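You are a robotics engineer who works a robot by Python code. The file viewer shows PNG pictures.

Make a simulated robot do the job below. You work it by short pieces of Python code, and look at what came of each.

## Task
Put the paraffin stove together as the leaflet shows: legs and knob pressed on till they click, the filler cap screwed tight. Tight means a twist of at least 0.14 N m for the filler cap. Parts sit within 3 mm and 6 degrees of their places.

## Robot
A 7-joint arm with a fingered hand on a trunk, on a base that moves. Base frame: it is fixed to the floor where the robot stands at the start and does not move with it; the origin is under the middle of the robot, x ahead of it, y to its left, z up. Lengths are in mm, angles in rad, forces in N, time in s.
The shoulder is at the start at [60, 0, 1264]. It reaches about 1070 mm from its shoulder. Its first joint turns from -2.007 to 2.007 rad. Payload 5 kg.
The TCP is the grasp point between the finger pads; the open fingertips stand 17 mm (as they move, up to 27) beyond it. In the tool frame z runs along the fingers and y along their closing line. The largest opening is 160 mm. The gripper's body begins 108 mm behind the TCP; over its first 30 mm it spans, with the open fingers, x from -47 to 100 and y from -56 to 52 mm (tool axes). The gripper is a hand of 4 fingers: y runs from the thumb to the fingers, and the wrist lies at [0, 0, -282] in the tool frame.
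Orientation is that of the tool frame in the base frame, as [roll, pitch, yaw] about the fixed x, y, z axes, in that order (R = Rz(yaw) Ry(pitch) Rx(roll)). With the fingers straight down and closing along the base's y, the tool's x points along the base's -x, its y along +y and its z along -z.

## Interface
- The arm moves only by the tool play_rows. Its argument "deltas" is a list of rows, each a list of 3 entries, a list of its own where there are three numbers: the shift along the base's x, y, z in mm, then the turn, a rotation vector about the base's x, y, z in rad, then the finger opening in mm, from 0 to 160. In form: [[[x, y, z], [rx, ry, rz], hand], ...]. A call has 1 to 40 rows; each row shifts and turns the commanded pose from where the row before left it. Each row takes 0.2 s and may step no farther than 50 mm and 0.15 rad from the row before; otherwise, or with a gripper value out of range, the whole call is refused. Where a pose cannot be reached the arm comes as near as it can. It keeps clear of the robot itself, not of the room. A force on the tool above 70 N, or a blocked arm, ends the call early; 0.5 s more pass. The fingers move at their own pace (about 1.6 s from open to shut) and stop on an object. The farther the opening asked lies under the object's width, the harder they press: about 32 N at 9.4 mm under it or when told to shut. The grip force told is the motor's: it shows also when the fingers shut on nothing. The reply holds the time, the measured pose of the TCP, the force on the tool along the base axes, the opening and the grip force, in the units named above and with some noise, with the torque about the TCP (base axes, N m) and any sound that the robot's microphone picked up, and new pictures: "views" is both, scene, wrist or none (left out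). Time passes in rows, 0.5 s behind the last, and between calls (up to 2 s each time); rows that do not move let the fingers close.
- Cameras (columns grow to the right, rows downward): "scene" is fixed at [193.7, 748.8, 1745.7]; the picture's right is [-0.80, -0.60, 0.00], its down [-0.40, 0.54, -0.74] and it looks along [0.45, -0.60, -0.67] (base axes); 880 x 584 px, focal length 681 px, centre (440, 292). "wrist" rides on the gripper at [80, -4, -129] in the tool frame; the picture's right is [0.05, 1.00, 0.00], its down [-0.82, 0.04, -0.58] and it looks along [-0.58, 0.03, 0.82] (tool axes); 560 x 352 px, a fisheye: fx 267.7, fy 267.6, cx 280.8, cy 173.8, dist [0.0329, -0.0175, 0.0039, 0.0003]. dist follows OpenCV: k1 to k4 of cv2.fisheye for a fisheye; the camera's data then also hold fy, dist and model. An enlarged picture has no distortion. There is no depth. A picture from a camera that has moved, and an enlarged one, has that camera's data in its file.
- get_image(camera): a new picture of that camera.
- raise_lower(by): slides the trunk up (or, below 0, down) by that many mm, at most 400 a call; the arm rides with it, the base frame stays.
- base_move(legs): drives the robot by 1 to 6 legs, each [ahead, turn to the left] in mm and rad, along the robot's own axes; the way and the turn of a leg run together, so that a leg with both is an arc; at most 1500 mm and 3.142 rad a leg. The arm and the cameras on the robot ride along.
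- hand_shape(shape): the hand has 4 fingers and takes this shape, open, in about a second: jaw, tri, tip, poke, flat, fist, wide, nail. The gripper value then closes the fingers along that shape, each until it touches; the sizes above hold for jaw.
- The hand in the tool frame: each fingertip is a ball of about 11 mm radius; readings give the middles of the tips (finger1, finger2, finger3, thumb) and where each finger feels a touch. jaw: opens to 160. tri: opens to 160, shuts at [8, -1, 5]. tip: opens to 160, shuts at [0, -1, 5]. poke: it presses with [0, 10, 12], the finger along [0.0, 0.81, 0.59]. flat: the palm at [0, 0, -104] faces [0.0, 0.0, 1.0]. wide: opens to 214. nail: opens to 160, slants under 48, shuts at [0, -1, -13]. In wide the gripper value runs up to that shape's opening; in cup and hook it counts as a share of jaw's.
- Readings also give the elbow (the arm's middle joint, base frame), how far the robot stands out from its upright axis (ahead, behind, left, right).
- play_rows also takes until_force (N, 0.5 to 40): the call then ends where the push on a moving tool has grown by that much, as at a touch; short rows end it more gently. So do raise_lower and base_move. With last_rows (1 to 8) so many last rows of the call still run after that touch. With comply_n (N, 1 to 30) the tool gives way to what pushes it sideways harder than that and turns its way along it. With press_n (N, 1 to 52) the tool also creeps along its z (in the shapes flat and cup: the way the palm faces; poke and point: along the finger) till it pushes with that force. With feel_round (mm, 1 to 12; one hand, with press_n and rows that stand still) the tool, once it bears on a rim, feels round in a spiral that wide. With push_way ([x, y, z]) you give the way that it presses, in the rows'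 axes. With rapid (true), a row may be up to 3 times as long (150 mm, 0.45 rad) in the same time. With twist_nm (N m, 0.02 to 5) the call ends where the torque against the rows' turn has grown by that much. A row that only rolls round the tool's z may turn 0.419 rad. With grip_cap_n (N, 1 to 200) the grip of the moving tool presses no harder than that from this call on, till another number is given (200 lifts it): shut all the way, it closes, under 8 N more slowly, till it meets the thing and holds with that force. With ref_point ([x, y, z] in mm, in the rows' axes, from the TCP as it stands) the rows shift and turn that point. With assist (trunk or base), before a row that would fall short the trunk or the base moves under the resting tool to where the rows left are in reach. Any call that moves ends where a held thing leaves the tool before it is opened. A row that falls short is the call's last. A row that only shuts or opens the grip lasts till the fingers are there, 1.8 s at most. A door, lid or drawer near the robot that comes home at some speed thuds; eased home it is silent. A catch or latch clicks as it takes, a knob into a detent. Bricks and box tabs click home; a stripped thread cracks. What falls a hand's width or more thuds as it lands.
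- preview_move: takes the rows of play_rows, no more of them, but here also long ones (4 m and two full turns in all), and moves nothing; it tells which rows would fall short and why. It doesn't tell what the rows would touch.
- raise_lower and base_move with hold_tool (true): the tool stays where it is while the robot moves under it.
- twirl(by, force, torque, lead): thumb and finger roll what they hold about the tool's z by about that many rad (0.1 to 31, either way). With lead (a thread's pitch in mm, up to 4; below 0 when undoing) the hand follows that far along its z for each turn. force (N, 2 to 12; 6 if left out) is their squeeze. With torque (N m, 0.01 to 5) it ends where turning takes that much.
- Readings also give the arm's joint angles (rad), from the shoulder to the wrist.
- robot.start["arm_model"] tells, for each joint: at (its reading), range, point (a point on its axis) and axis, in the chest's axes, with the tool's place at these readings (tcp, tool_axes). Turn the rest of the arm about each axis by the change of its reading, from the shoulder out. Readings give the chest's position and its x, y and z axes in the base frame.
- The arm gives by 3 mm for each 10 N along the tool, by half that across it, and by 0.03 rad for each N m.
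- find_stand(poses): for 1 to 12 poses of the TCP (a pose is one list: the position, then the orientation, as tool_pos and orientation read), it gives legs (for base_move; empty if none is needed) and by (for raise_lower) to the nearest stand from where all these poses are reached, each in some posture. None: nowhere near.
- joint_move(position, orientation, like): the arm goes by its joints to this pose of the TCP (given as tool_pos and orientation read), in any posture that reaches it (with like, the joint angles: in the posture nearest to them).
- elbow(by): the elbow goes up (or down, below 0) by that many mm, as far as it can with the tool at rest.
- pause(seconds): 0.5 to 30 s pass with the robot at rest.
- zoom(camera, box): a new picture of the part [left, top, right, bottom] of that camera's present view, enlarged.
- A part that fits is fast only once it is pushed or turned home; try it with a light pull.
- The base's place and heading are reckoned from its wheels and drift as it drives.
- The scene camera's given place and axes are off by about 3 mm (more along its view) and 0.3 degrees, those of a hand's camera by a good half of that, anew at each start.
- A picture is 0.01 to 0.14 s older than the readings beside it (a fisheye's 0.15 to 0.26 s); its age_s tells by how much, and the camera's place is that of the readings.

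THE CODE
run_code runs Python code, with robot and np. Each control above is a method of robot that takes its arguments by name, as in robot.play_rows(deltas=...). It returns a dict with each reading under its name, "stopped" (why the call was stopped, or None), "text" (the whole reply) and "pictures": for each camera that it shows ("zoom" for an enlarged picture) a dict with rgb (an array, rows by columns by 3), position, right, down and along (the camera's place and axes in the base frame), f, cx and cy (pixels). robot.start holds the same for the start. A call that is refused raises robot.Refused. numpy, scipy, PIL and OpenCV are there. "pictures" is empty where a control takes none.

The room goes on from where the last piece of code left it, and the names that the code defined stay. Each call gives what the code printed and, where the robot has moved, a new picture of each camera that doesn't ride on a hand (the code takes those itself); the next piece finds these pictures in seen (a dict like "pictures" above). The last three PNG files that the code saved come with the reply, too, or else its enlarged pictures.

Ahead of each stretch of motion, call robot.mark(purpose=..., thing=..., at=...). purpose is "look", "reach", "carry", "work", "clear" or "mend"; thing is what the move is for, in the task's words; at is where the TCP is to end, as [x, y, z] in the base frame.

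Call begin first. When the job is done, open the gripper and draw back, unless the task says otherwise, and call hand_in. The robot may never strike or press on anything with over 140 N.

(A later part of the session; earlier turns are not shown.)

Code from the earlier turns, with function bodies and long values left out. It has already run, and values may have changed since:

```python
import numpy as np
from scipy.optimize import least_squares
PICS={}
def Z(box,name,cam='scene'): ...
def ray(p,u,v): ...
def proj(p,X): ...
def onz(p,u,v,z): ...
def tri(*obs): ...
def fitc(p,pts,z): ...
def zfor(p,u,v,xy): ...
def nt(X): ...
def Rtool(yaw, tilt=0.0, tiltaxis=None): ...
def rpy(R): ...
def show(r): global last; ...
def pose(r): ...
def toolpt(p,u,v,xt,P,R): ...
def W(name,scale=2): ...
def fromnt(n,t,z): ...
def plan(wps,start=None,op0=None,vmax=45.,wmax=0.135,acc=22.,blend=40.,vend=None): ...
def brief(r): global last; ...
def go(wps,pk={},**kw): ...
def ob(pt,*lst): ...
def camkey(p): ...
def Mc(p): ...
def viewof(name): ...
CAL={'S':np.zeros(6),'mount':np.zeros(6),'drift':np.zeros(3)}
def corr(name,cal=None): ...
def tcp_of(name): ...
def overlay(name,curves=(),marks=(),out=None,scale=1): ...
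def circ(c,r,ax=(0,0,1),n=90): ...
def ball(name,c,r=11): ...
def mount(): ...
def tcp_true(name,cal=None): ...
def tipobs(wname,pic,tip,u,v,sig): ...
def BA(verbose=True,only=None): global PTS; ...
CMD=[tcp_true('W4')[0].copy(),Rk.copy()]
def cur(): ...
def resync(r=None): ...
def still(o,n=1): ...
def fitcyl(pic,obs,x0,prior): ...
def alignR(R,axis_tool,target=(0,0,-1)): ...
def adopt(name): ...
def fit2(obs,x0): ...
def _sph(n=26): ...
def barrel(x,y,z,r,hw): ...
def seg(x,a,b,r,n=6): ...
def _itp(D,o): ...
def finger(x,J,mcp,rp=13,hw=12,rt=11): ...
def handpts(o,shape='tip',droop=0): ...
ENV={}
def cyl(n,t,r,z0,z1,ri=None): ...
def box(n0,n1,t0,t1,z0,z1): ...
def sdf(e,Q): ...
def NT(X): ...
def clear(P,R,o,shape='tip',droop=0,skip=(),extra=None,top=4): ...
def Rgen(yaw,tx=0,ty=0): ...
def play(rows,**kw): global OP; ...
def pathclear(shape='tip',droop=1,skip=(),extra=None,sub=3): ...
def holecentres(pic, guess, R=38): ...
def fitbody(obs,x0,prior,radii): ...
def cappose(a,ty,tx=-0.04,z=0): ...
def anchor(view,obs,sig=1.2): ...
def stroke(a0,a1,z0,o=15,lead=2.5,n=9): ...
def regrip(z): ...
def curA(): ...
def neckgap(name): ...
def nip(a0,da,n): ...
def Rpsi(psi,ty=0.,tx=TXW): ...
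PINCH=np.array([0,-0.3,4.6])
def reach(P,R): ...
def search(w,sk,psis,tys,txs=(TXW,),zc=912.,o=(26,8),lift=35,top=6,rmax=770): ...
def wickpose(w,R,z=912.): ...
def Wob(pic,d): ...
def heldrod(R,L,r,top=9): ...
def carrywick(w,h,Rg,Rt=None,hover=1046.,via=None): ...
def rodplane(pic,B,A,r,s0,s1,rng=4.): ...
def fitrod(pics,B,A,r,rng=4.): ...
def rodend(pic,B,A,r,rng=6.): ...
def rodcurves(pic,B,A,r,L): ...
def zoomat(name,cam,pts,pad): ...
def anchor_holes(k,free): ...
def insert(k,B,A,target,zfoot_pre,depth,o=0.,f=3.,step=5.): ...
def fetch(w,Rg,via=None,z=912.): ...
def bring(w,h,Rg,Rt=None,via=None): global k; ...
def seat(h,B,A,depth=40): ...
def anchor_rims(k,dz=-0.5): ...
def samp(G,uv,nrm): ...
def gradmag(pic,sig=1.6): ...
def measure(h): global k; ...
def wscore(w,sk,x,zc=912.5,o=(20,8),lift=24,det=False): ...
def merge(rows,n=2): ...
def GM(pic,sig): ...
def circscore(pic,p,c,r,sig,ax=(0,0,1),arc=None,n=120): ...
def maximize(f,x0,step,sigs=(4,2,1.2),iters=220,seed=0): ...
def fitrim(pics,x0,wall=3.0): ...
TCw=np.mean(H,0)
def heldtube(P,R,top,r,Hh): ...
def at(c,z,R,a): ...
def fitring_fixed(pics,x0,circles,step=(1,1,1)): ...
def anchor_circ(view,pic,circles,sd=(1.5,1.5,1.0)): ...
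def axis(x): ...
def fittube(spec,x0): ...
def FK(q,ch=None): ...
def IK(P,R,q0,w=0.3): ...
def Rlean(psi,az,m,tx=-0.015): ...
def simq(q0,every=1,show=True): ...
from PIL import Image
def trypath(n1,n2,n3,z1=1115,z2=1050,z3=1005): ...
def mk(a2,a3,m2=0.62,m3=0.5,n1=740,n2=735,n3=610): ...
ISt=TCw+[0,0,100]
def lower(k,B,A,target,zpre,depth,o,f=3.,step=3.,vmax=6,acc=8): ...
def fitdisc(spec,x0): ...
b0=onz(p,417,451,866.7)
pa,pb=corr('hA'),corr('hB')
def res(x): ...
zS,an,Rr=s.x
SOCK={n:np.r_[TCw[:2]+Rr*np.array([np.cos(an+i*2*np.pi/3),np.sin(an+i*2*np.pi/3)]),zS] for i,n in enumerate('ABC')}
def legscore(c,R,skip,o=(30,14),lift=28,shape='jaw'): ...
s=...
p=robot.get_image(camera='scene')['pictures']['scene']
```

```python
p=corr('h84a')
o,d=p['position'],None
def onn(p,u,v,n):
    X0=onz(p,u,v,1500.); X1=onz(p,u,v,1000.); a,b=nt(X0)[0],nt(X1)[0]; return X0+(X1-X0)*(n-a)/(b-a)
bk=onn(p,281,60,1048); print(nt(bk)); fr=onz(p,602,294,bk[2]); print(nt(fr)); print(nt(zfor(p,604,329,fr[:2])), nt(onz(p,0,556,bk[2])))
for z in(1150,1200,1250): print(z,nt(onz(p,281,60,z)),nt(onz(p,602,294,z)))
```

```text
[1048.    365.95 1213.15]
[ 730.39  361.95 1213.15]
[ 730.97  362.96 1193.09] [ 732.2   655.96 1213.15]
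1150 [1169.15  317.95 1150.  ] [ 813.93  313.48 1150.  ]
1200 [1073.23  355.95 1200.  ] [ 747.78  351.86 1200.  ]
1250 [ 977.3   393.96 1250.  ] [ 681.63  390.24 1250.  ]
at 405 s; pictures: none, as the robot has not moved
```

```python
ENV['wshelf']=box(722,1050,355,2000,1188,1218)
for s in 'ABC': ENV['sock'+s]=cyl(*nt(SOCK[s])[:2],11.5,905,923)
for ty in(0.7,0.8,0.9):
  for s in 'AB':
    c=np.r_[SOCK[s][:2],1054.]; out=[]
    for psi in np.arange(-2.2,3.2,0.1):
        R_=Rpsi(psi,ty,-0.065); P_=c-R_@PINCH
        m=min(clear(P_,R_,28,'tip',0,top=1)[0],clear(P_,R_,14,'tip',1,top=1)[0]); rc=reach(P_,R_)
        if 315<rc<765 and m[0]>5: out.append((round(float(psi),1),m[0],m[2],round(rc)))
    print(ty,s,out)
```

```text
0.7 A [(-0.6, 6.4, 'f3', 320), (-0.5, 6.0, 'th', 331)]
0.7 B [(1.5, 6.4, 'f3', 456), (1.6, 5.2, 'th', 464)]
0.8 A []
0.8 B [(-2.2, 10.5, 'thtip', 317)]
0.9 A []
0.9 B [(-2.2, 10.6, 'thtip', 324)]
at 405 s; pictures: none, as the robot has not moved
```

```python
for shape,tys in(('tip',(0.2,0.35,0.5,0.6,0.7)),('jaw',(0.5,0.7,0.9))):
 for ty in tys:
  for s in 'AB':
    c=np.r_[SOCK[s][:2],1054.]; out=[]
    for psi in np.arange(-3.1,3.2,0.1):
        R_=Rpsi(psi,ty,-0.065); P_=c-R_@PINCH
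        m=min(clear(P_,R_,26,shape,0,top=1)[0],clear(P_,R_,14,shape,1,top=1)[0]); rc=reach(P_,R_)
        if 315<rc<765 and m[0]>6: out.append((round(float(psi),1),m[0],round(rc)))
    print(shape,ty,s,out)
```

```text
tip 0.2 A [(-0.8, 11.8, 437), (-0.7, 11.2, 437), (-0.6, 13.6, 437), (-0.5, 15.9, 438), (-0.4, 16.6, 439), (-0.3, 14.6, 442), (-0.2, 11.7, 444), (-0.1, 7.4, 448), (2.1, 9.5, 551), (2.2, 10.2, 553), (2.3, 7.0, 554), (2.6, 9.3, 554), (2.7, 9.9, 553), (2.8, 11.3, 551), (2.9, 10.6, 549), (3.0, 6.1, 547)]
tip 0.2 B [(1.3, 12.1, 338), (1.4, 18.2, 342), (1.5, 19.3, 347), (1.6, 17.4, 351), (1.7, 15.7, 355), (1.8, 13.7, 358), (1.9, 10.7, 361), (2.0, 6.3, 364)]
tip 0.35 A [(-0.8, 6.8, 395), (-0.7, 14.5, 396), (-0.6, 17.0, 398), (-0.5, 15.2, 402), (-0.4, 13.5, 406), (-0.3, 11.5, 412), (-0.2, 8.6, 418), (2.0, 7.4, 589)]
tip 0.35 B [(1.3, 7.2, 368), (1.4, 14.9, 375), (1.5, 16.2, 381), (1.6, 14.3, 387), (1.7, 12.7, 392), (1.8, 10.7, 396), (1.9, 7.6, 399)]
tip 0.5 A [(-0.7, 11.4, 358), (-0.6, 13.5, 362), (-0.5, 11.5, 368), (-0.4, 9.8, 376), (-0.3, 7.9, 385)]
tip 0.5 B [(1.4, 11.8, 406), (1.5, 12.6, 414), (1.6, 10.7, 421), (1.7, 9.0, 427), (1.8, 7.1, 432)]
tip 0.6 A [(-0.7, 8.7, 334), (-0.6, 10.9, 340), (-0.5, 8.8, 348), (-0.4, 7.2, 358), (1.9, 7.5, 647)]
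tip 0.6 B [(-2.3, 6.6, 324), (1.4, 9.0, 427), (1.5, 10.1, 435), (1.6, 8.1, 443), (1.7, 6.6, 449)]
tip 0.7 A [(-0.6, 6.4, 320)]
tip 0.7 B [(-2.3, 8.0, 329), (1.5, 6.4, 456)]
jaw 0.5 A []
jaw 0.5 B []
jaw 0.7 A []
jaw 0.7 B [(-2.3, 8.0, 329)]
jaw 0.9 A []
jaw 0.9 B [(-2.4, 7.0, 363), (-2.3, 9.0, 344), (-2.2, 11.1, 324)]
at 405 s; pictures: none, as the robot has not moved
```

```python
TYL,TXL=0.62,-0.05
RL=Rpsi(-1.3,TYL,TXL); ZP=996.
L0=np.r_[(b0[:2]+PTS['leg0'][:2])/2,ZP]; Gl=L0-RL@PINCH
print(clear(Gl,RL,26,'tip',0,skip=('leg0',)),clear(Gl,RL,14,'tip',1,skip=('leg0',)))
P,R=cur(); Pu=P+[0,0,48]
pre=Gl-RL[:,2]*22-RL[:,0]*22
wps=[(fromnt(760,-130,1115),Rpsi(-1.4,0.25,-0.05),60,120),(pre-RL[:,2]*50-RL[:,0]*20,RL,30,40),(pre,RL,27)]
rows=plan(wps,start=(Pu,R),op0=160,acc=18); pc=pathclear('tip',0); print(len(rows),pc,[round(reach(*p[:2])) for p in plan.poses]); _=simq(last['joint angles'],every=3)
print(robot.preview_move(deltas=[[[0,0,48],[0,0,0],28.]]+rows)['text'][:200]); print(nt(pre),nt(Gl))
```

```text
[(9.0, 'leg1', 'th'), (11.1, 'wall', 'f1tip'), (60.1, 'leg2', 'th'), (100.8, 'leaflet', 'th')] [(7.9, 'wall', 'f1tip'), (13.2, 'leg1', 'th'), (62.4, 'leg2', 'th'), (105.0, 'leaflet', 'th')]
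17 [(17.7, 3, 'sknobS', 'thtip'), (19.8, 17, 'leg0', 'f2tip'), (27.5, 3, 'spreaderS', 'thtip'), (30.9, 2, 'casingS', 'thtip'), (31.0, 2, 'outerS', 'thtip')] [446, 444, 437, 428, 422, 419, 420, 425, 435, 448, 462, 481, 502, 528, 556, 584, 599, 604]
3 [0.37, 0.22, 0.85, 2.19, -0.52, 1.0, 1.72] 0.0 428
6 [0.61, 0.19, 0.78, 2.21, -0.45, 0.81, 1.42] 0.0 420
9 [0.81, 0.31, 0.72, 2.13, -0.43, 0.63, 1.18] 0.0 448
12 [0.99, 0.59, 0.75, 1.95, -0.42, 0.43, 0.96] 0.0 502
15 [1.04, 0.94, 0.8, 1.66, -0.47, 0.39, 0.76] 0.0 584
every row is in reach
fingertips at the last pose, as now bent (base frame): [[891.0, -589.0, 1023.0], [853.0, -510.0, 1016.0], [839.0, -606.0, 995.0], [850.0, -477.0, 1016.0]]
[ 948.05 -293.49 1004.87] [ 977.69 -285.53  999.75]
at 405 s; pictures: scene
```

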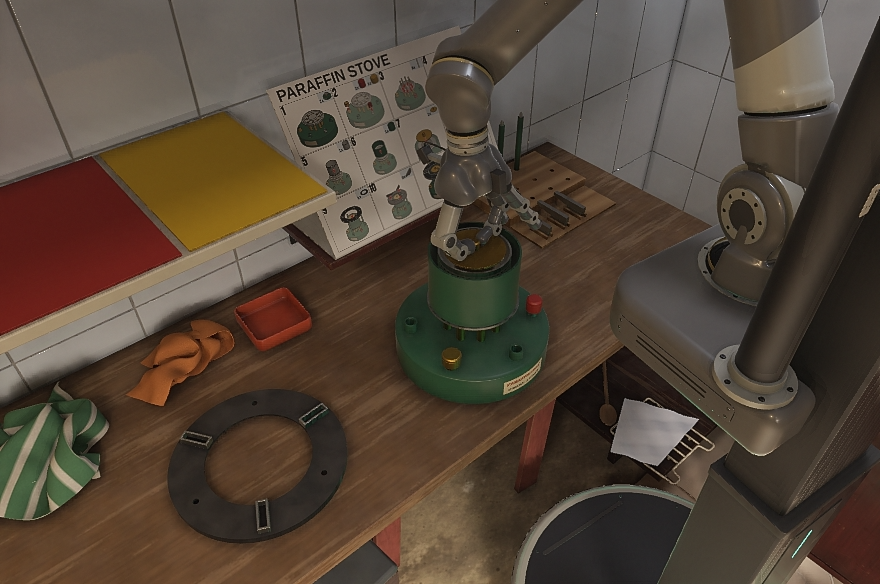

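```python
Pu=P+[0,0,52]
robot.mark(purpose='clear',thing='spreader',at=list(map(float,Pu)))
r=play(still(28)+plan([(Pu,R,34)],op0=28,vmax=30,acc=18))
robot.mark(purpose='reach',thing='leg',at=list(map(float,Gl)))
r=robot.hand_shape(shape='tip'); OP=160.
r=go(wps,pk=dict(acc=18))
W('W85'); Z([200,60,360,240],'w85a','wrist'); Z([480,90,570,190],'h85')
zoomat('h85b','scene',np.r_[circ(ISt,78),circ(ISt+[0,0,40],50)],4)
overlay('h85b',[circ(ISt+[0,0,3],50),circ(ISt,75),circ(ISt,59)])
Image.fromarray(PICS['w85a']['rgb']).save('w85a.png'); Image.fromarray(PICS['h85']['rgb']).save('h85.png')
```

```text
time_s: 407.7 | tool_pos: [660.2, 26.9, 1118.1] | orientation: [3.11, 0.108, -0.149] | contact_force: [0.2, -0.7, -0.1] | moment: [-0.05, 0.01, 0.01] | grip_width: 33.6 | finger_force: 0.0 | fingertips: [[29.7, 124.5, -14.8], [0.2, 27.0, -11.4], [-30.4, 123.1, -11.9], [-0.3, -30.1, -13.7]] | joint angles: [0.222, 0.279, 0.876, 2.129, -0.545, 1.124, 1.861] | joints allow a turn about the tool's z of: [1.222, -5.236]
   meas-cmd [-0.04 -2.18 -0.2 ] [-0.002, -0.002, 0.004]
time_s: 412.5 | tool_pos: [859.1, -498.5, 1005.4] | orientation: [3.082, -0.622, 0.083] | contact_force: [-1.0, -0.5, -0.1] | moment: [0.02, 0.03, -0.02] | grip_width: 28.4 | finger_force: 0.2 | fingertips: [[29.7, 122.5, -11.6], [-0.8, 24.7, 6.4], [-29.5, 122.0, -13.4], [0.3, -26.0, 4.6]] | joint angles: [0.962, 0.984, 0.754, 1.578, -0.45, 0.389, 0.756] | joints allow a turn about the tool's z of: [3.491, -4.189]
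   meas-cmd [-1.68 -4.49  0.53] [0.002, -0.003, -0.002]
at 412 s; pictures: scene, h85b_o.png, w85a.png, h85.png
```

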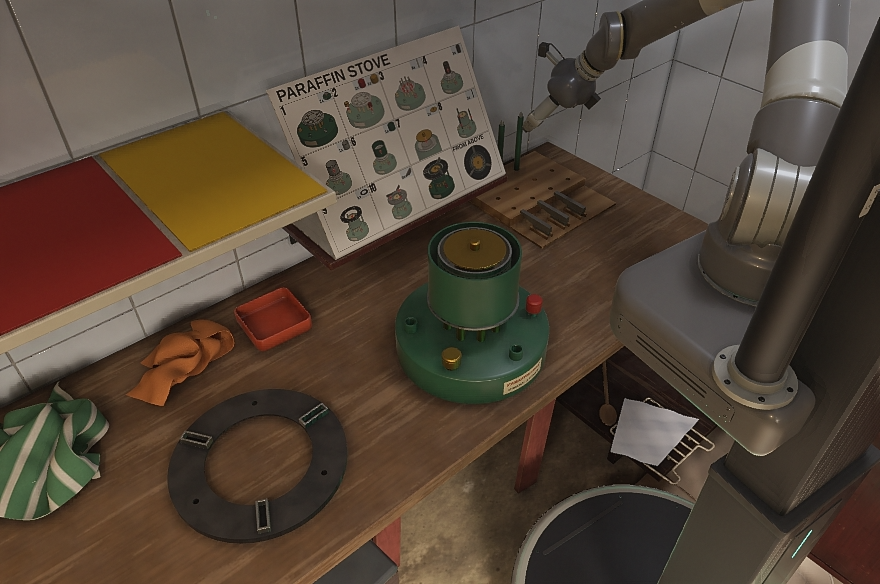

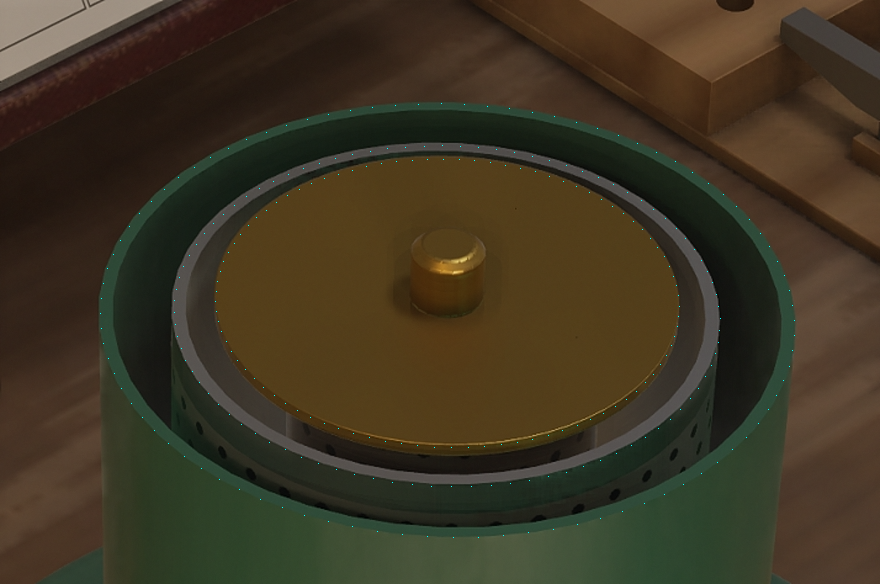

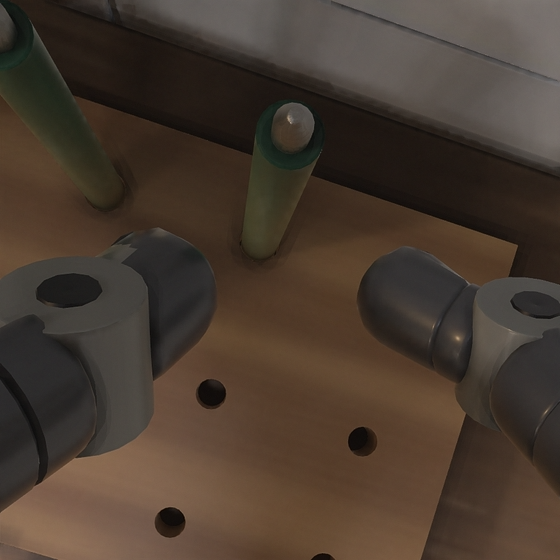

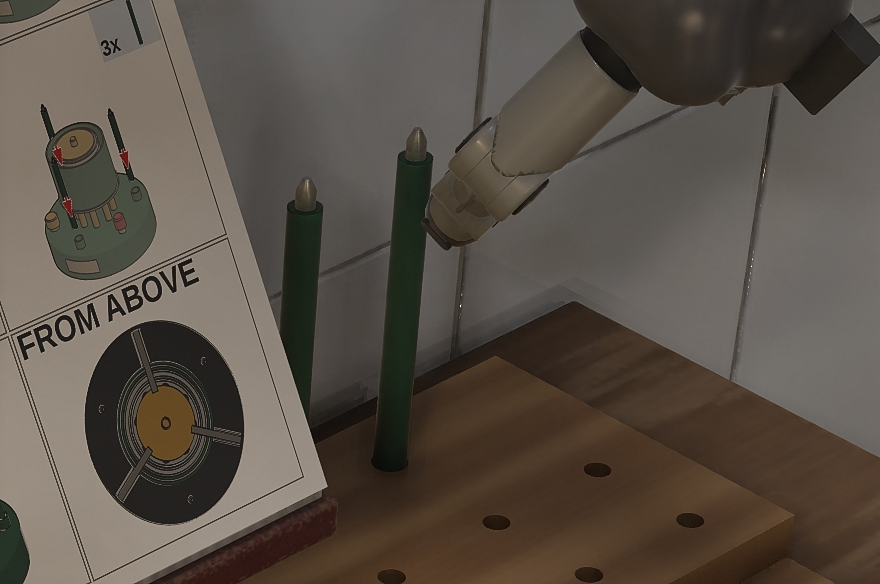

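```python
CAL['w85']=np.array([0,.8,-.5,0,0,0])
pw=corr('w85a'); ph=corr('h85')
print(tri((pw,290.5,134),(ph,415.5,157)), onz(pw,290.5,134,1005.2), onz(pw,260,245,866.7), b0)
def legtop(pic,x0):
    p=corr(pic); f=lambda x,sg: circscore(pic,p,np.r_[x,1005.2],7.0,sg)
    x,b=maximize(f,x0[:2],[.7,.7],iters=80); return np.r_[x,1005.2]
T=legtop('w85a',onz(pw,290.5,134,1005.2)); print(T,nt(T))
overlay('w85a',[circ(T,7),circ(np.r_[T[:2],866.7],7)],[T+[0,0,12.5]],scale=2)
Pt,Rt=tcp_true('W85'); print(Rt.T@(np.r_[T[:2],ZP]-Pt), Pt-CMD[0])
```

```text
(array([ 894.17, -492.76, 1004.51]), [0.12, 0.12]) [ 894.08 -492.68 1005.2 ] [ 893.34 -492.81  866.7 ] [ 893.57 -491.99  866.7 ]
[ 893.33 -492.48 1005.2 ] [ 979.48 -284.88 1005.2 ]
[21.84 -0.77 26.4 ] [-0.51 -0.44 -0.07]
at 412 s; pictures: w85a_o.png
```

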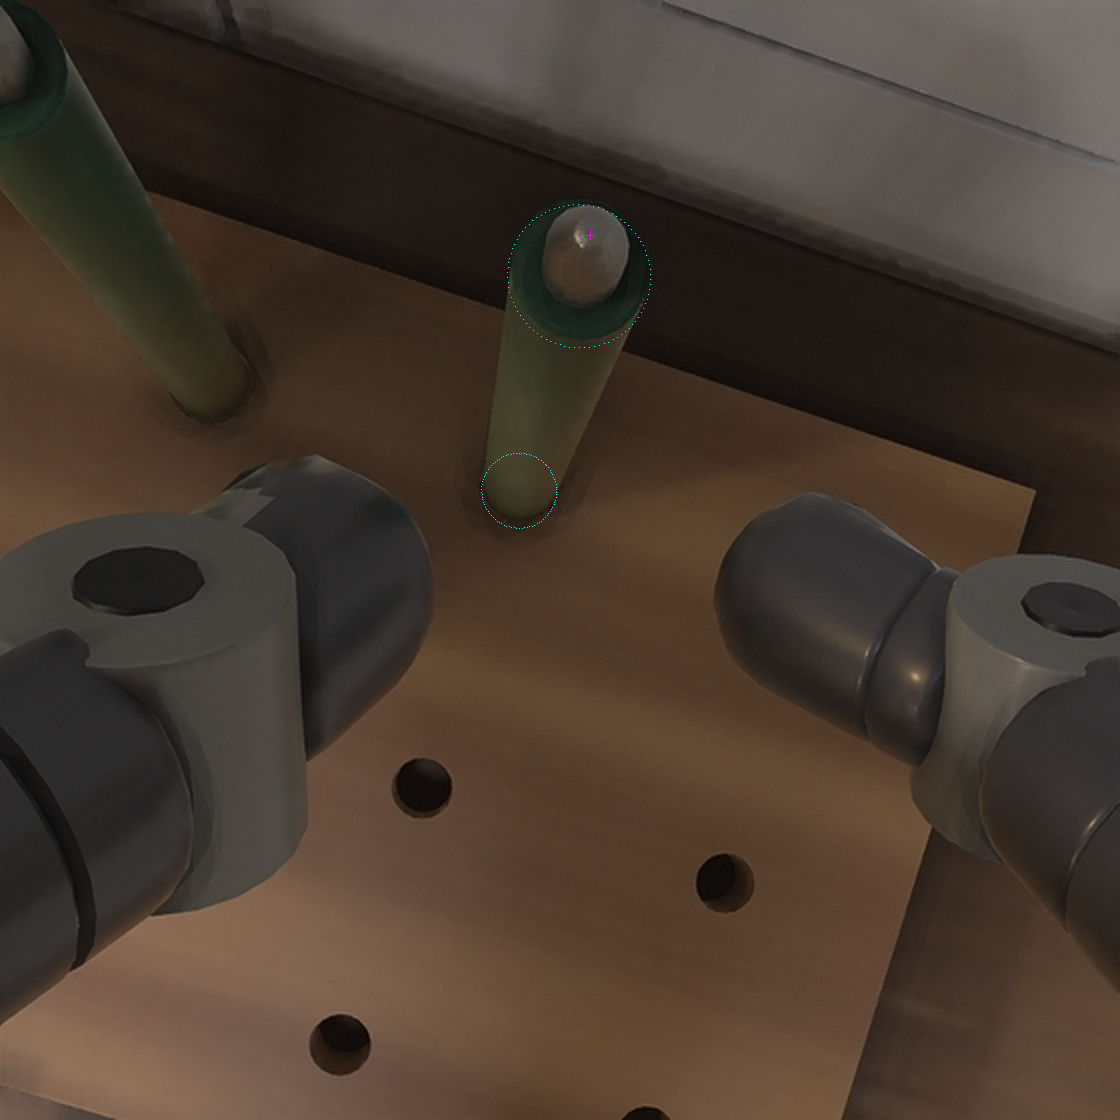

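```python
PINL=np.array([0,-1.3,4.6])
T=np.array([893.9,-492.6,1005.2]); adopt('W85'); CMD[1]=RL.copy()
Gl=np.r_[T[:2],ZP]-RL@PINL
r=go([(Gl,RL,27)],pk=dict(vmax=14,acc=8))
W('W86'); Z([230,100,330,190],'w86a','wrist'); CAL['w86']=np.array([0,.8,-.5,0,0,0])
Pt,Rt=tcp_true('W86'); T2=legtop('w86a',T); print(T2,Rt.T@(np.r_[T2[:2],ZP]-Pt))
overlay('w86a',[circ(T2,7)],[T2+[0,0,12.5]])
e=Rt.T@(np.r_[T2[:2],ZP]-Pt)-PINL
if np.abs(e).max()<1.6 and np.linalg.norm(r['contact_force'])<2.5:
    r=play(still(17)+still(0,2),grip_cap_n=16); print(r.get('touch')); W('W87'); Z([230,100,330,190],'w87a','wrist')
```

```text
time_s: 413.8 | tool_pos: [891.9, -496.7, 999.0] | orientation: [3.082, -0.622, 0.083] | contact_force: [0.3, 0.6, -0.9] | moment: [0.03, 0.05, 0.0] | grip_width: 28.8 | finger_force: 0.0 | fingertips: [[29.9, 118.6, -9.6], [-0.8, 24.7, 6.4], [-29.8, 124.1, -14.2], [0.3, -26.0, 4.6]] | joint angles: [0.88, 1.021, 0.723, 1.487, -0.45, 0.412, 0.77] | joints allow a turn about the tool's z of: [3.491, -4.189]
   meas-cmd [ 0.61 -2.86 -0.8 ] [0.002, -0.003, -0.002]
[ 893.06 -492.49 1005.2 ] [-1.2  -1.52  3.51]
time_s: 415.5 | tool_pos: [891.6, -496.6, 998.9] | orientation: [3.081, -0.623, 0.083] | contact_force: [0.7, -0.1, 1.0] | mean force: [0.02, 0.08, 0.01] | moment: [0.03, -0.01, 0.0] | grip_width: 9.2 | finger_force: 16.5 | fingertips: [[30.0, 113.1, -4.7], [0.2, 14.9, 6.0], [-30.3, 115.0, -7.4], [-0.2, -15.9, 5.0]] | touch: [-, [0.4, 7.3, 6.1], -, [-0.6, -7.0, 4.0]] | joint angles: [0.88, 1.021, 0.723, 1.489, -0.45, 0.41, 0.77] | joints allow a turn about the tool's z of: [3.491, -4.189]
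   meas-cmd [ 0.31 -2.76 -0.9 ] [0.001, -0.004, -0.002]
[None, [0.4, 7.3, 6.1], None, [-0.6, -7.0, 4.0]]
at 415 s; pictures: scene, w86a_o.png, W87.png, w87a.png
```

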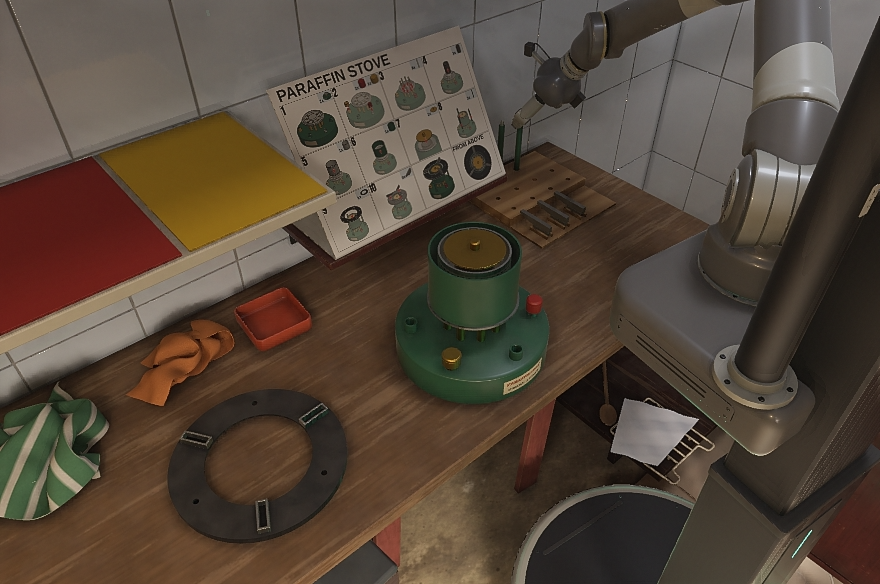

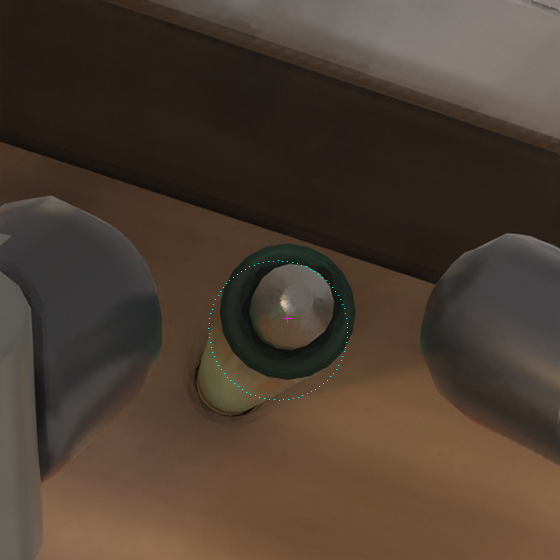

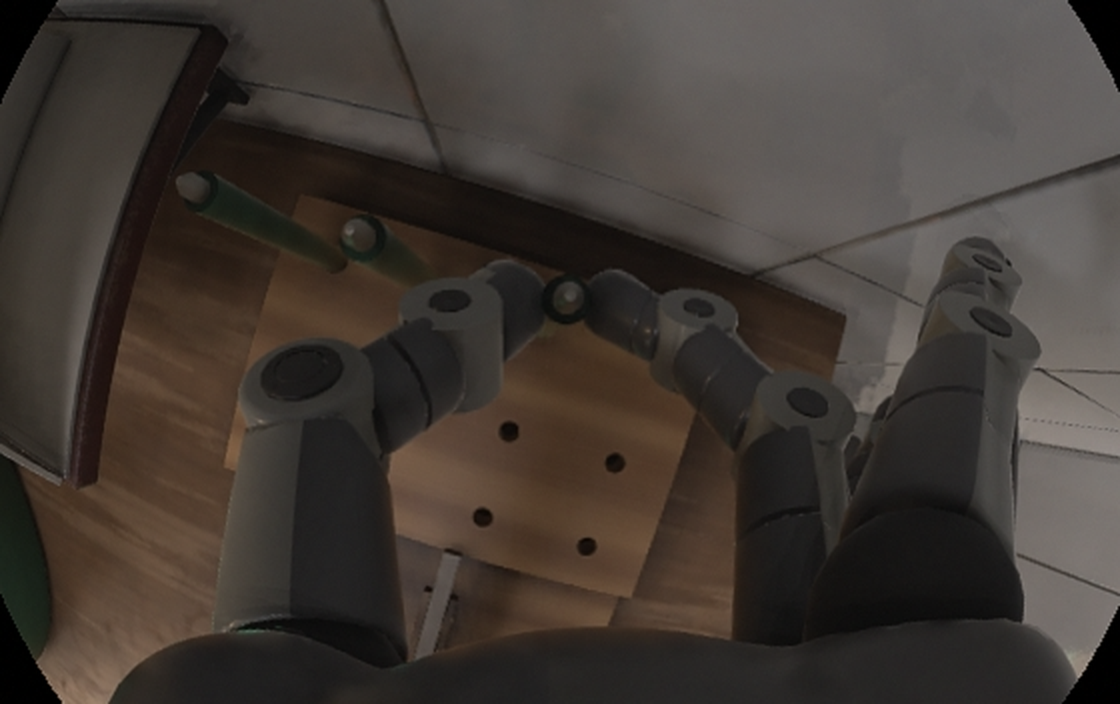

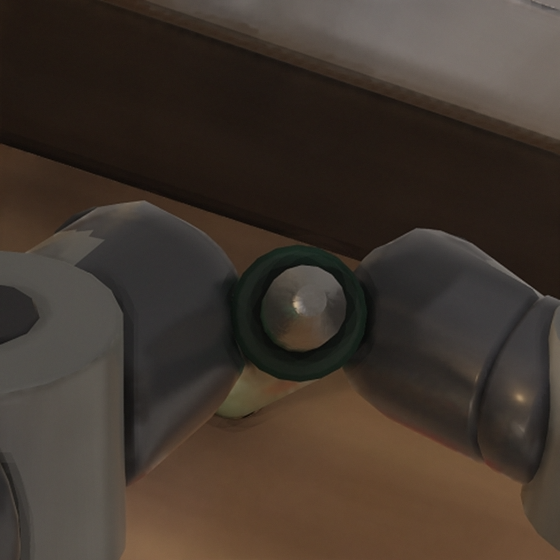

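```python
def legheld(R,pin=PINL,L=151.):
    a=R.T@[0,0,-1.]; return np.array([np.r_[pin+a*s,7] for s in np.linspace(-15,L-7,14)])
P,R=cur(); held=legheld(R); ENV.pop('leg0')
RA=Rpsi(-0.57,TYL,TXL); Ph=np.r_[SOCK['A'][:2],923+8+151.]-RA@PINL
wps=[(P+[0,0,48],R,0,14),(fromnt(840,-290,1075),R,0,70),(fromnt(775,-120,1100),Rpsi(-1.1,TYL,TXL),0,90),(fromnt(770,170,1105),Rpsi(-0.7,TYL,TXL),0,70),(Ph+[0,0,14],RA,0,10),(Ph,RA,0)]
rows=plan(wps,acc=10,vmax=42); pc=pathclear('tip',1,skip=('block','lowtray','table'),extra=held); print(len(rows),pc,[round(reach(*p[:2])) for p in plan.poses]); pv=robot.preview_move(deltas=rows); print(pv['text'][:200])
print([ (nt(p[0])-nt(P)).round(1).tolist() for p in plan.poses[:6]]); _=simq(last['joint angles'],every=4)
```

```text
23 [(7.8, 1, 'wall', 'f1tip'), (8.0, 23, 'sockA', 'held'), (15.0, 20, 'plate', 'held'), (19.4, 1, 'leg1', 'th'), (20.0, 20, 'casingS', 'held')] [626, 626, 625, 623, 597, 565, 530, 495, 465, 439, 415, 396, 382, 374, 369, 368, 371, 374, 372, 363, 354, 348, 345, 344]
every row is in reach
fingertips at the last pose, as now bent (base frame): [[828.0, 40.0, 1114.0], [748.0, 96.0, 1082.0], [795.0, 3.0, 1080.0], [725.0, 118.0, 1082.0]]
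[[0.0, 0.0, 0.0], [0.0, 0.0, 5.3], [0.0, 0.0, 20.1], [-2.5, -0.1, 43.9], [-33.6, -0.8, 54.6], [-73.4, -1.7, 62.5]]
4 [0.98, 0.89, 0.79, 1.61, -0.43, 0.44, 0.76] 0.0 597
8 [1.33, 0.68, 1.03, 2.08, -0.35, 0.32, 0.7] 0.0 465
12 [1.34, 0.54, 1.24, 2.33, -0.28, 0.22, 0.76] 0.0 382
16 [0.98, 0.46, 1.22, 2.36, -0.22, 0.15, 0.88] 0.0 371
20 [0.62, 0.37, 1.17, 2.4, -0.15, 0.06, 1.0] 0.0 354
at 415 s; pictures: scene
```

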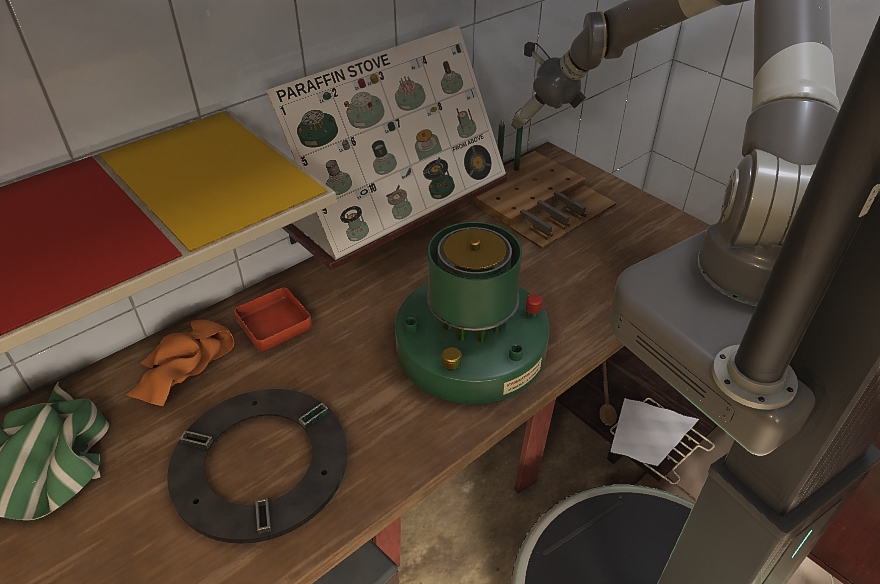

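```python
Ph=np.r_[SOCK['A'][:2],923+11+151.]-RA@PINL
def carryleg(wps,o=0.):
    P,R=cur(); up=[[[0,0,d],[0,0,0],o] for d in(3.,7.,10.,12.)]
    rows=plan(wps,start=(P+[0,0,32],R),acc=16,vend=9,vmax=42)
    return up+rows
wps=[(P+[0,0,52],R,0,14),(fromnt(840,-290,1075),R,0,70),(fromnt(775,-120,1100),Rpsi(-1.1,TYL,TXL),0,90),(fromnt(770,170,1105),Rpsi(-0.7,TYL,TXL),0,70),(Ph+[0,0,12],RA,0,10),(Ph,RA,0)]
rows=carryleg(wps)
robot.mark(purpose='carry',thing='leg',at=list(map(float,Ph-[0,0,28])))
r=play(rows); print(r.get('touch'))
W('W88'); Z([230,100,330,190],'w88a','wrist'); Z([375,230,455,345],'h88')
```

```text
time_s: 421.2 | tool_pos: [734.3, 106.1, 1090.3] | orientation: [3.08, -0.621, 0.819] | contact_force: [0.1, 0.7, -1.2] | moment: [0.04, 0.01, -0.02] | grip_width: 9.1 | finger_force: 16.5 | fingertips: [[29.9, 106.1, -0.1], [0.2, 14.9, 6.0], [-30.1, 95.0, 3.4], [-0.2, -15.9, 5.0]] | touch: [-, [0.9, 6.6, 6.1], -, [0.3, -7.6, 4.9]] | joint angles: [0.499, 0.365, 1.103, 2.431, -0.024, -0.002, 0.932] | joints allow a turn about the tool's z of: [4.887, -6.283]
   meas-cmd [-0.57 -1.24  1.5 ] [0.001, -0.001, 0.003]
[None, [0.9, 6.6, 6.1], None, [0.3, -7.6, 4.9]]
at 421 s; pictures: scene, W88.png, w88a.png, h88.png
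```

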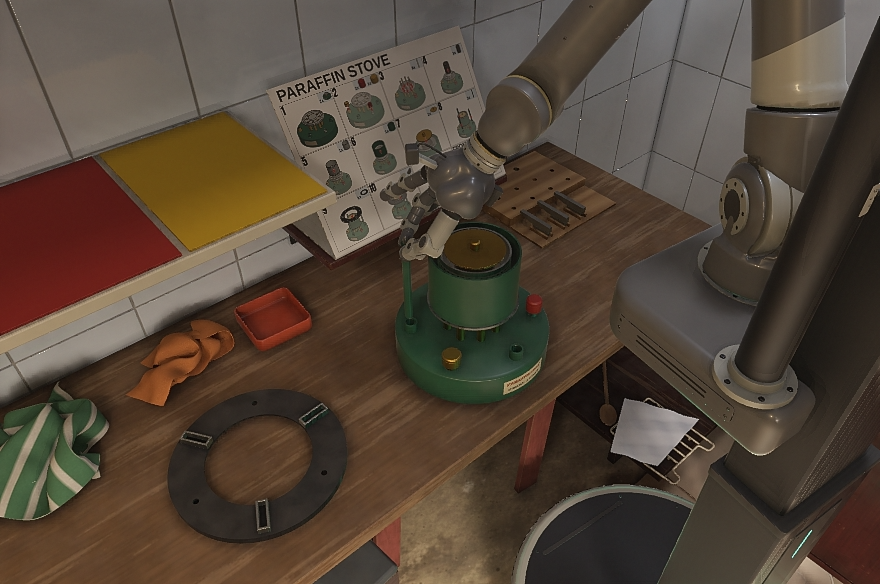

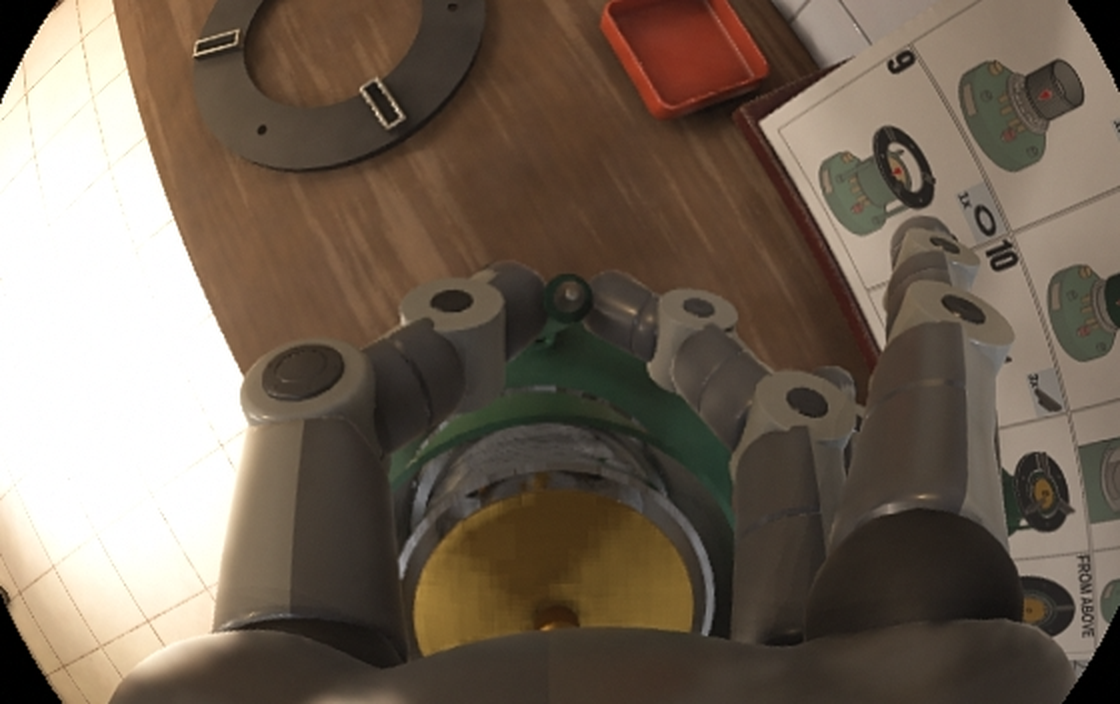

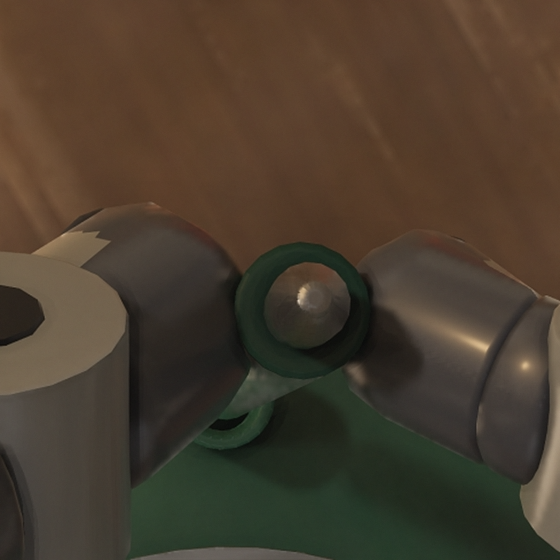

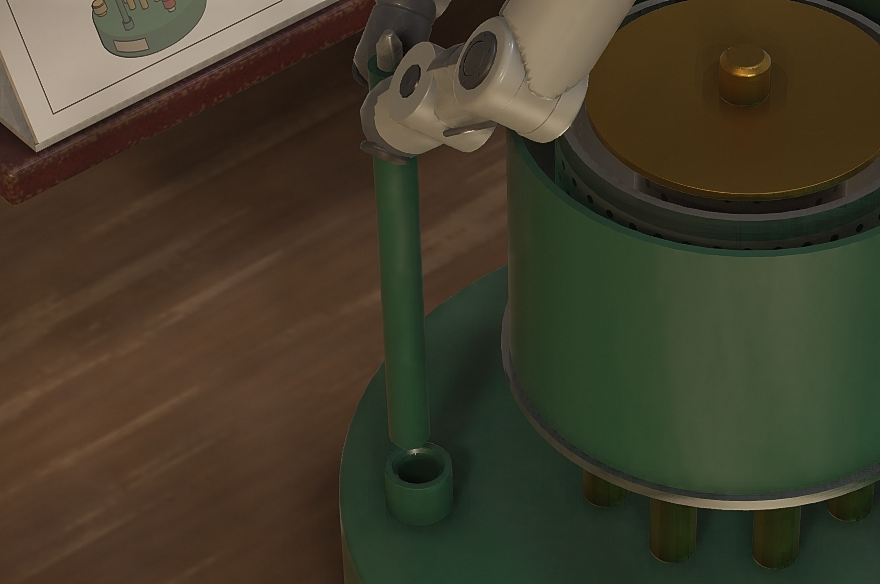

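```python
Z([395,300,427,336],'h88a'); Z([255,140,300,185],'w88b','wrist'); Z([180,170,390,330],'w88c','wrist')
CAL['w88']=np.array([0,.8,-.5,0,0,0])
anchor_circ('w88','w88c',[(ISt,75),(ISt,72),(ISt,59),(ISt,56),(ISt+[0,0,3],50)])
Pt,Rt=tcp_true('W88'); pc=Pt+Rt@PINL; print(pc,pc-SOCK['A'])
overlay('w88b',[circ(SOCK['A'],11.4),circ(SOCK['A'],8.6),circ(pc+[0,0,9.2],7),circ(pc-[0,0,150],7)],[pc+[0,0,21.7]],scale=2)
overlay('h88a',[circ(SOCK['A'],11.4),circ(SOCK['A'],8.6),circ(pc-[0,0,150],7)])
overlay('w88c',[circ(ISt,75),circ(ISt,59),circ(ISt+[0,0,3],50)])
```

```text
anchor w88 [-1.52  2.74  0.55]
[ 736.2   111.45 1086.2 ] [  0.21   1.43 163.26]
at 421 s; pictures: w88b_o.png, h88a_o.png, w88c_o.png
```

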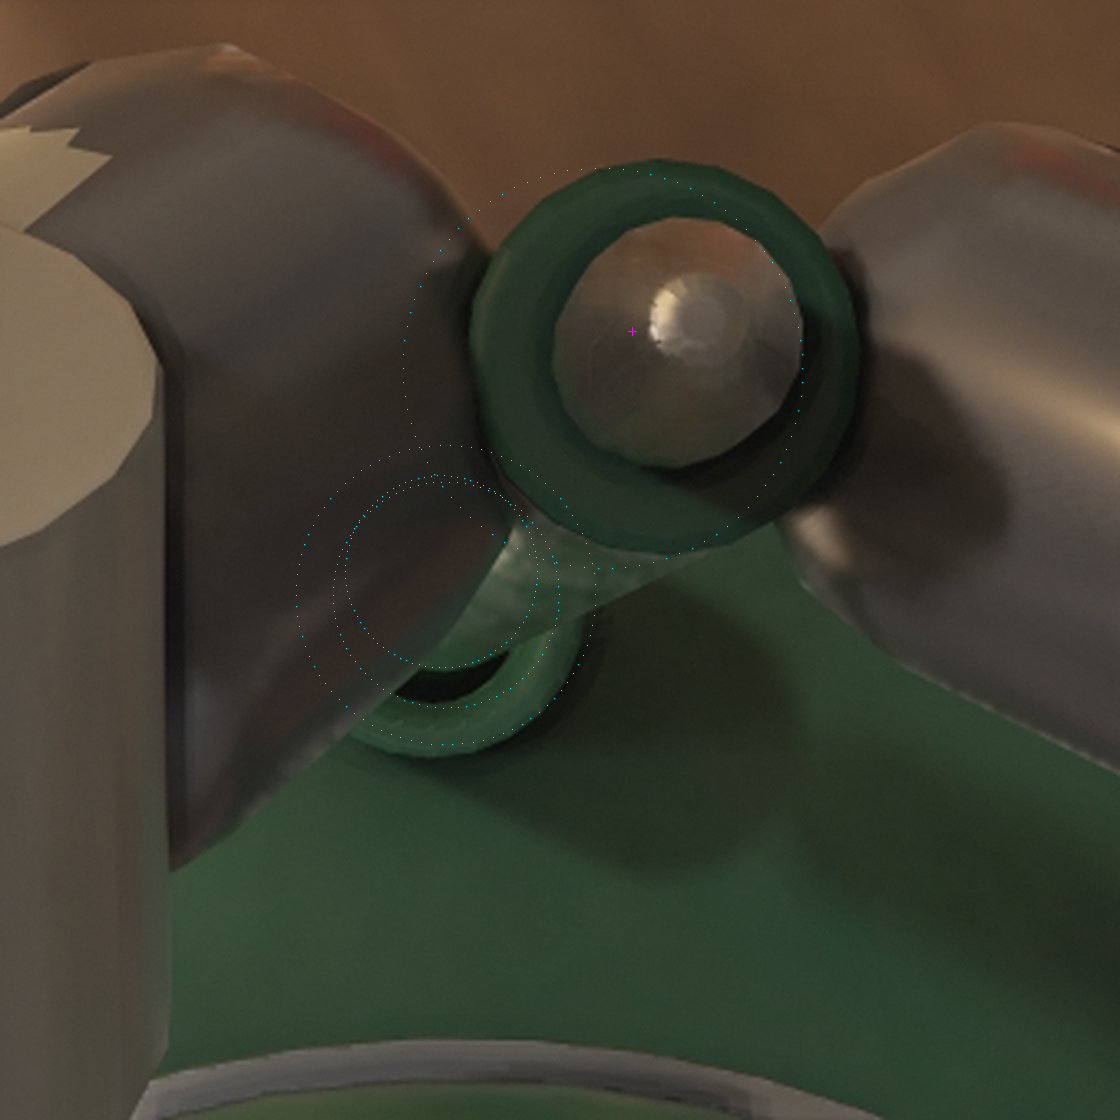

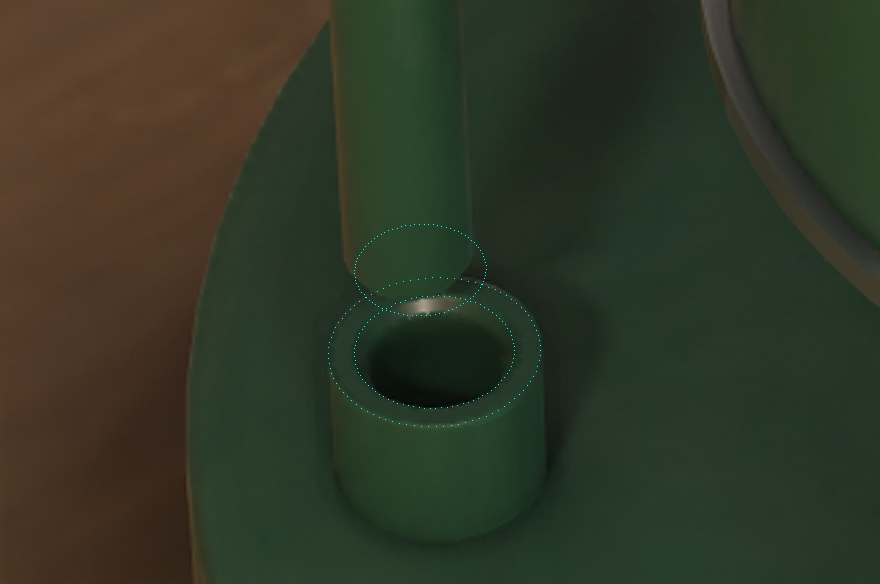

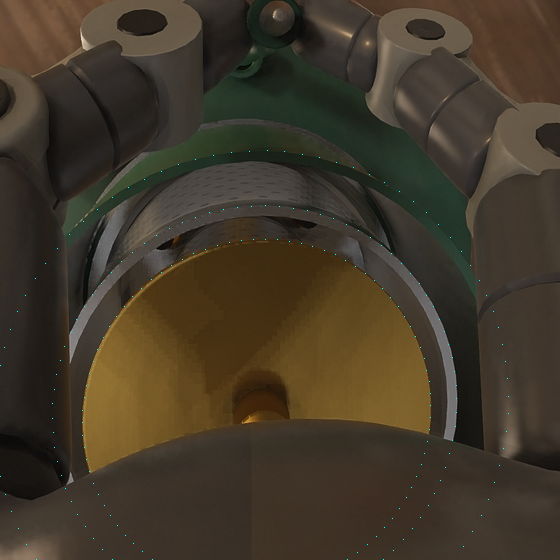

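```python
def distcirc(p,c,r,uv):
    X=onz(p,uv[0],uv[1],c[2]); return np.linalg.norm(X[:2]-c[:2])-r
def sockfix(pic,S,pts,r=11.4):
    p=corr(pic); s=least_squares(lambda d:[distcirc(p,S+np.r_[d,0],r,q) for q in pts]+list(0.05*d),[0,0]); return np.r_[s.x,0],s.fun
h=lambda L:[(np.array(q)+.5)/2-.5 for q in L]
d,e=sockfix('w88b',SOCK['A'],h([(352,733),(390,752),(435,758),(490,747),(540,715),(572,672),(584,625)])); print('socket seen off by',d,e.round(2))
CAL['w88'][:3]-=d
pw=corr('w88b'); ph=corr('h88a'); ph2=corr('h88')
def raydist(p,uv,B,A):
    o=p['position']; dd=onz(p,uv[0],uv[1],900.)-o; dd/=np.linalg.norm(dd); n=np.cross(dd,A); n/=np.linalg.norm(n); return abs((B-o)@n)
Pt,Rt=tcp_true('W88'); pc=Pt+Rt@PINL
def res(x):
    B=x[:3]; T=x[3:]; A=(T-B)/np.linalg.norm(T-B)
    r=list((proj(ph,B)[0]-[407,256])/9.4)+list((proj(pw,T)[0]-h([(665,355)])[0])/14)
    r+=[raydist(pw,q,B,A)-7 for q in h([(690,560),(600,607),(510,652)])]+[distcirc(pw,B,7,q) for q in h([(470,665),(425,668)])]
    r+=[raydist(ph,q,B,A)-7 for q in[(331,5),(461,5)]]+[(T[2]-pc[2]-9.2)/2]+list((proj(ph2,T+A*12.5)[0]-[388.5,29])/3)
    return r
s=least_squares(res,np.r_[pc-[0,0,148],pc+[0,0,9]]); B=s.x[:3]; T=s.x[3:]; A=(T-B)/np.linalg.norm(T-B); print(B-SOCK['A'],T-SOCK['A'],A.round(4).tolist(),np.linalg.norm(T-B),s.fun.round(2))
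```

```text
socket seen off by [-1.3  -0.23  0.  ] [ 0.01  0.06 -0.01 -0.06 -0.03  0.08 -0.   -0.06 -0.01]
[ 1.86  1.18 14.12] [  3.29   0.6  172.03] [0.0091, -0.0036, 1.0] 157.9192868029532 [ 0.23 -0.   -0.17  0.07 -0.14 -0.    0.11 -0.09  0.2  -0.27 -0.19 -0.22 -0.15 -0.14]
at 421 s; pictures: none, as the robot has not moved
```

```python
F=lower(88,B,A,SOCK['A'],SOCK['A'][2]+5,27,0.,f=4.,step=3.)
print(F-SOCK['A']); print(last['text'][-400:])
Z([395,300,427,336],'h89'); W('W89')
```

```text
time_s: 422.2 | tool_pos: [731.3, 104.5, 1080.0] | orientation: [3.067, -0.628, 0.826] | contact_force: [-0.3, -0.8, -0.8] | moment: [0.03, 0.02, 0.03] | grip_width: 9.1 | finger_force: 15.8 | fingertips: [[29.9, 106.1, -0.1], [0.2, 14.9, 6.0], [-30.1, 95.0, 3.4], [-0.2, -15.9, 5.0]] | touch: [-, [1.2, 7.5, 6.6], -, [-0.3, -7.6, 5.4]] | joint angles: [0.464, 0.374, 1.065, 2.452, -0.016, -0.056, 0.937] | joints allow a turn about the tool's z of: [3.491, -5.411]
   meas-cmd [-1.83 -3.88 -0.87] [0.003, -0.005, 0.003]
time_s: 424.5 | tool_pos: [731.3, 105.4, 1058.5] | orientation: [3.067, -0.628, 0.826] | contact_force: [-0.9, -1.4, -1.2] | moment: [-0.01, -0.03, 0.0] | grip_width: 9.3 | finger_force: 15.9 | fingertips: [[29.9, 106.1, -0.1], [0.2, 14.9, 6.0], [-30.1, 95.0, 3.4], [-0.2, -15.9, 5.0]] | touch: [-, [1.2, 7.9, 5.8], -, [0.4, -7.1, 4.9]] | joint angles: [0.326, 0.403, 0.915, 2.457, -0.134, -0.133, 1.08] | joints allow a turn about the tool's z of: [3.491, -5.411] | heard: snap | stopped in row 9: the force on the tool changed by as much as was asked; the commanded pose now lies on the row's line, as far along as the tool got
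foot now [735.99 110.01 905.56]
[  0.     0.   -17.38]
(down, up): [-873.0, 117.0]
robot x, y, heading: [219.4, -37.4, -0.354]
stands out: [556.0, 302.0, 345.0, 345.0]
chest position: [218.2, -37.8, 1262.7]
chest axes: [[0.9386, -0.3451, -0.0001], [0.3451, 0.9386, 0.0], [0.0001, -0.0001, 1.0]]
heard: snap
stopped in row 9: the force on the tool changed by as much as was asked; the commanded pose now lies on the row's line, as far along as the tool got
at 425 s; pictures: scene, h89.png, W89.png
```

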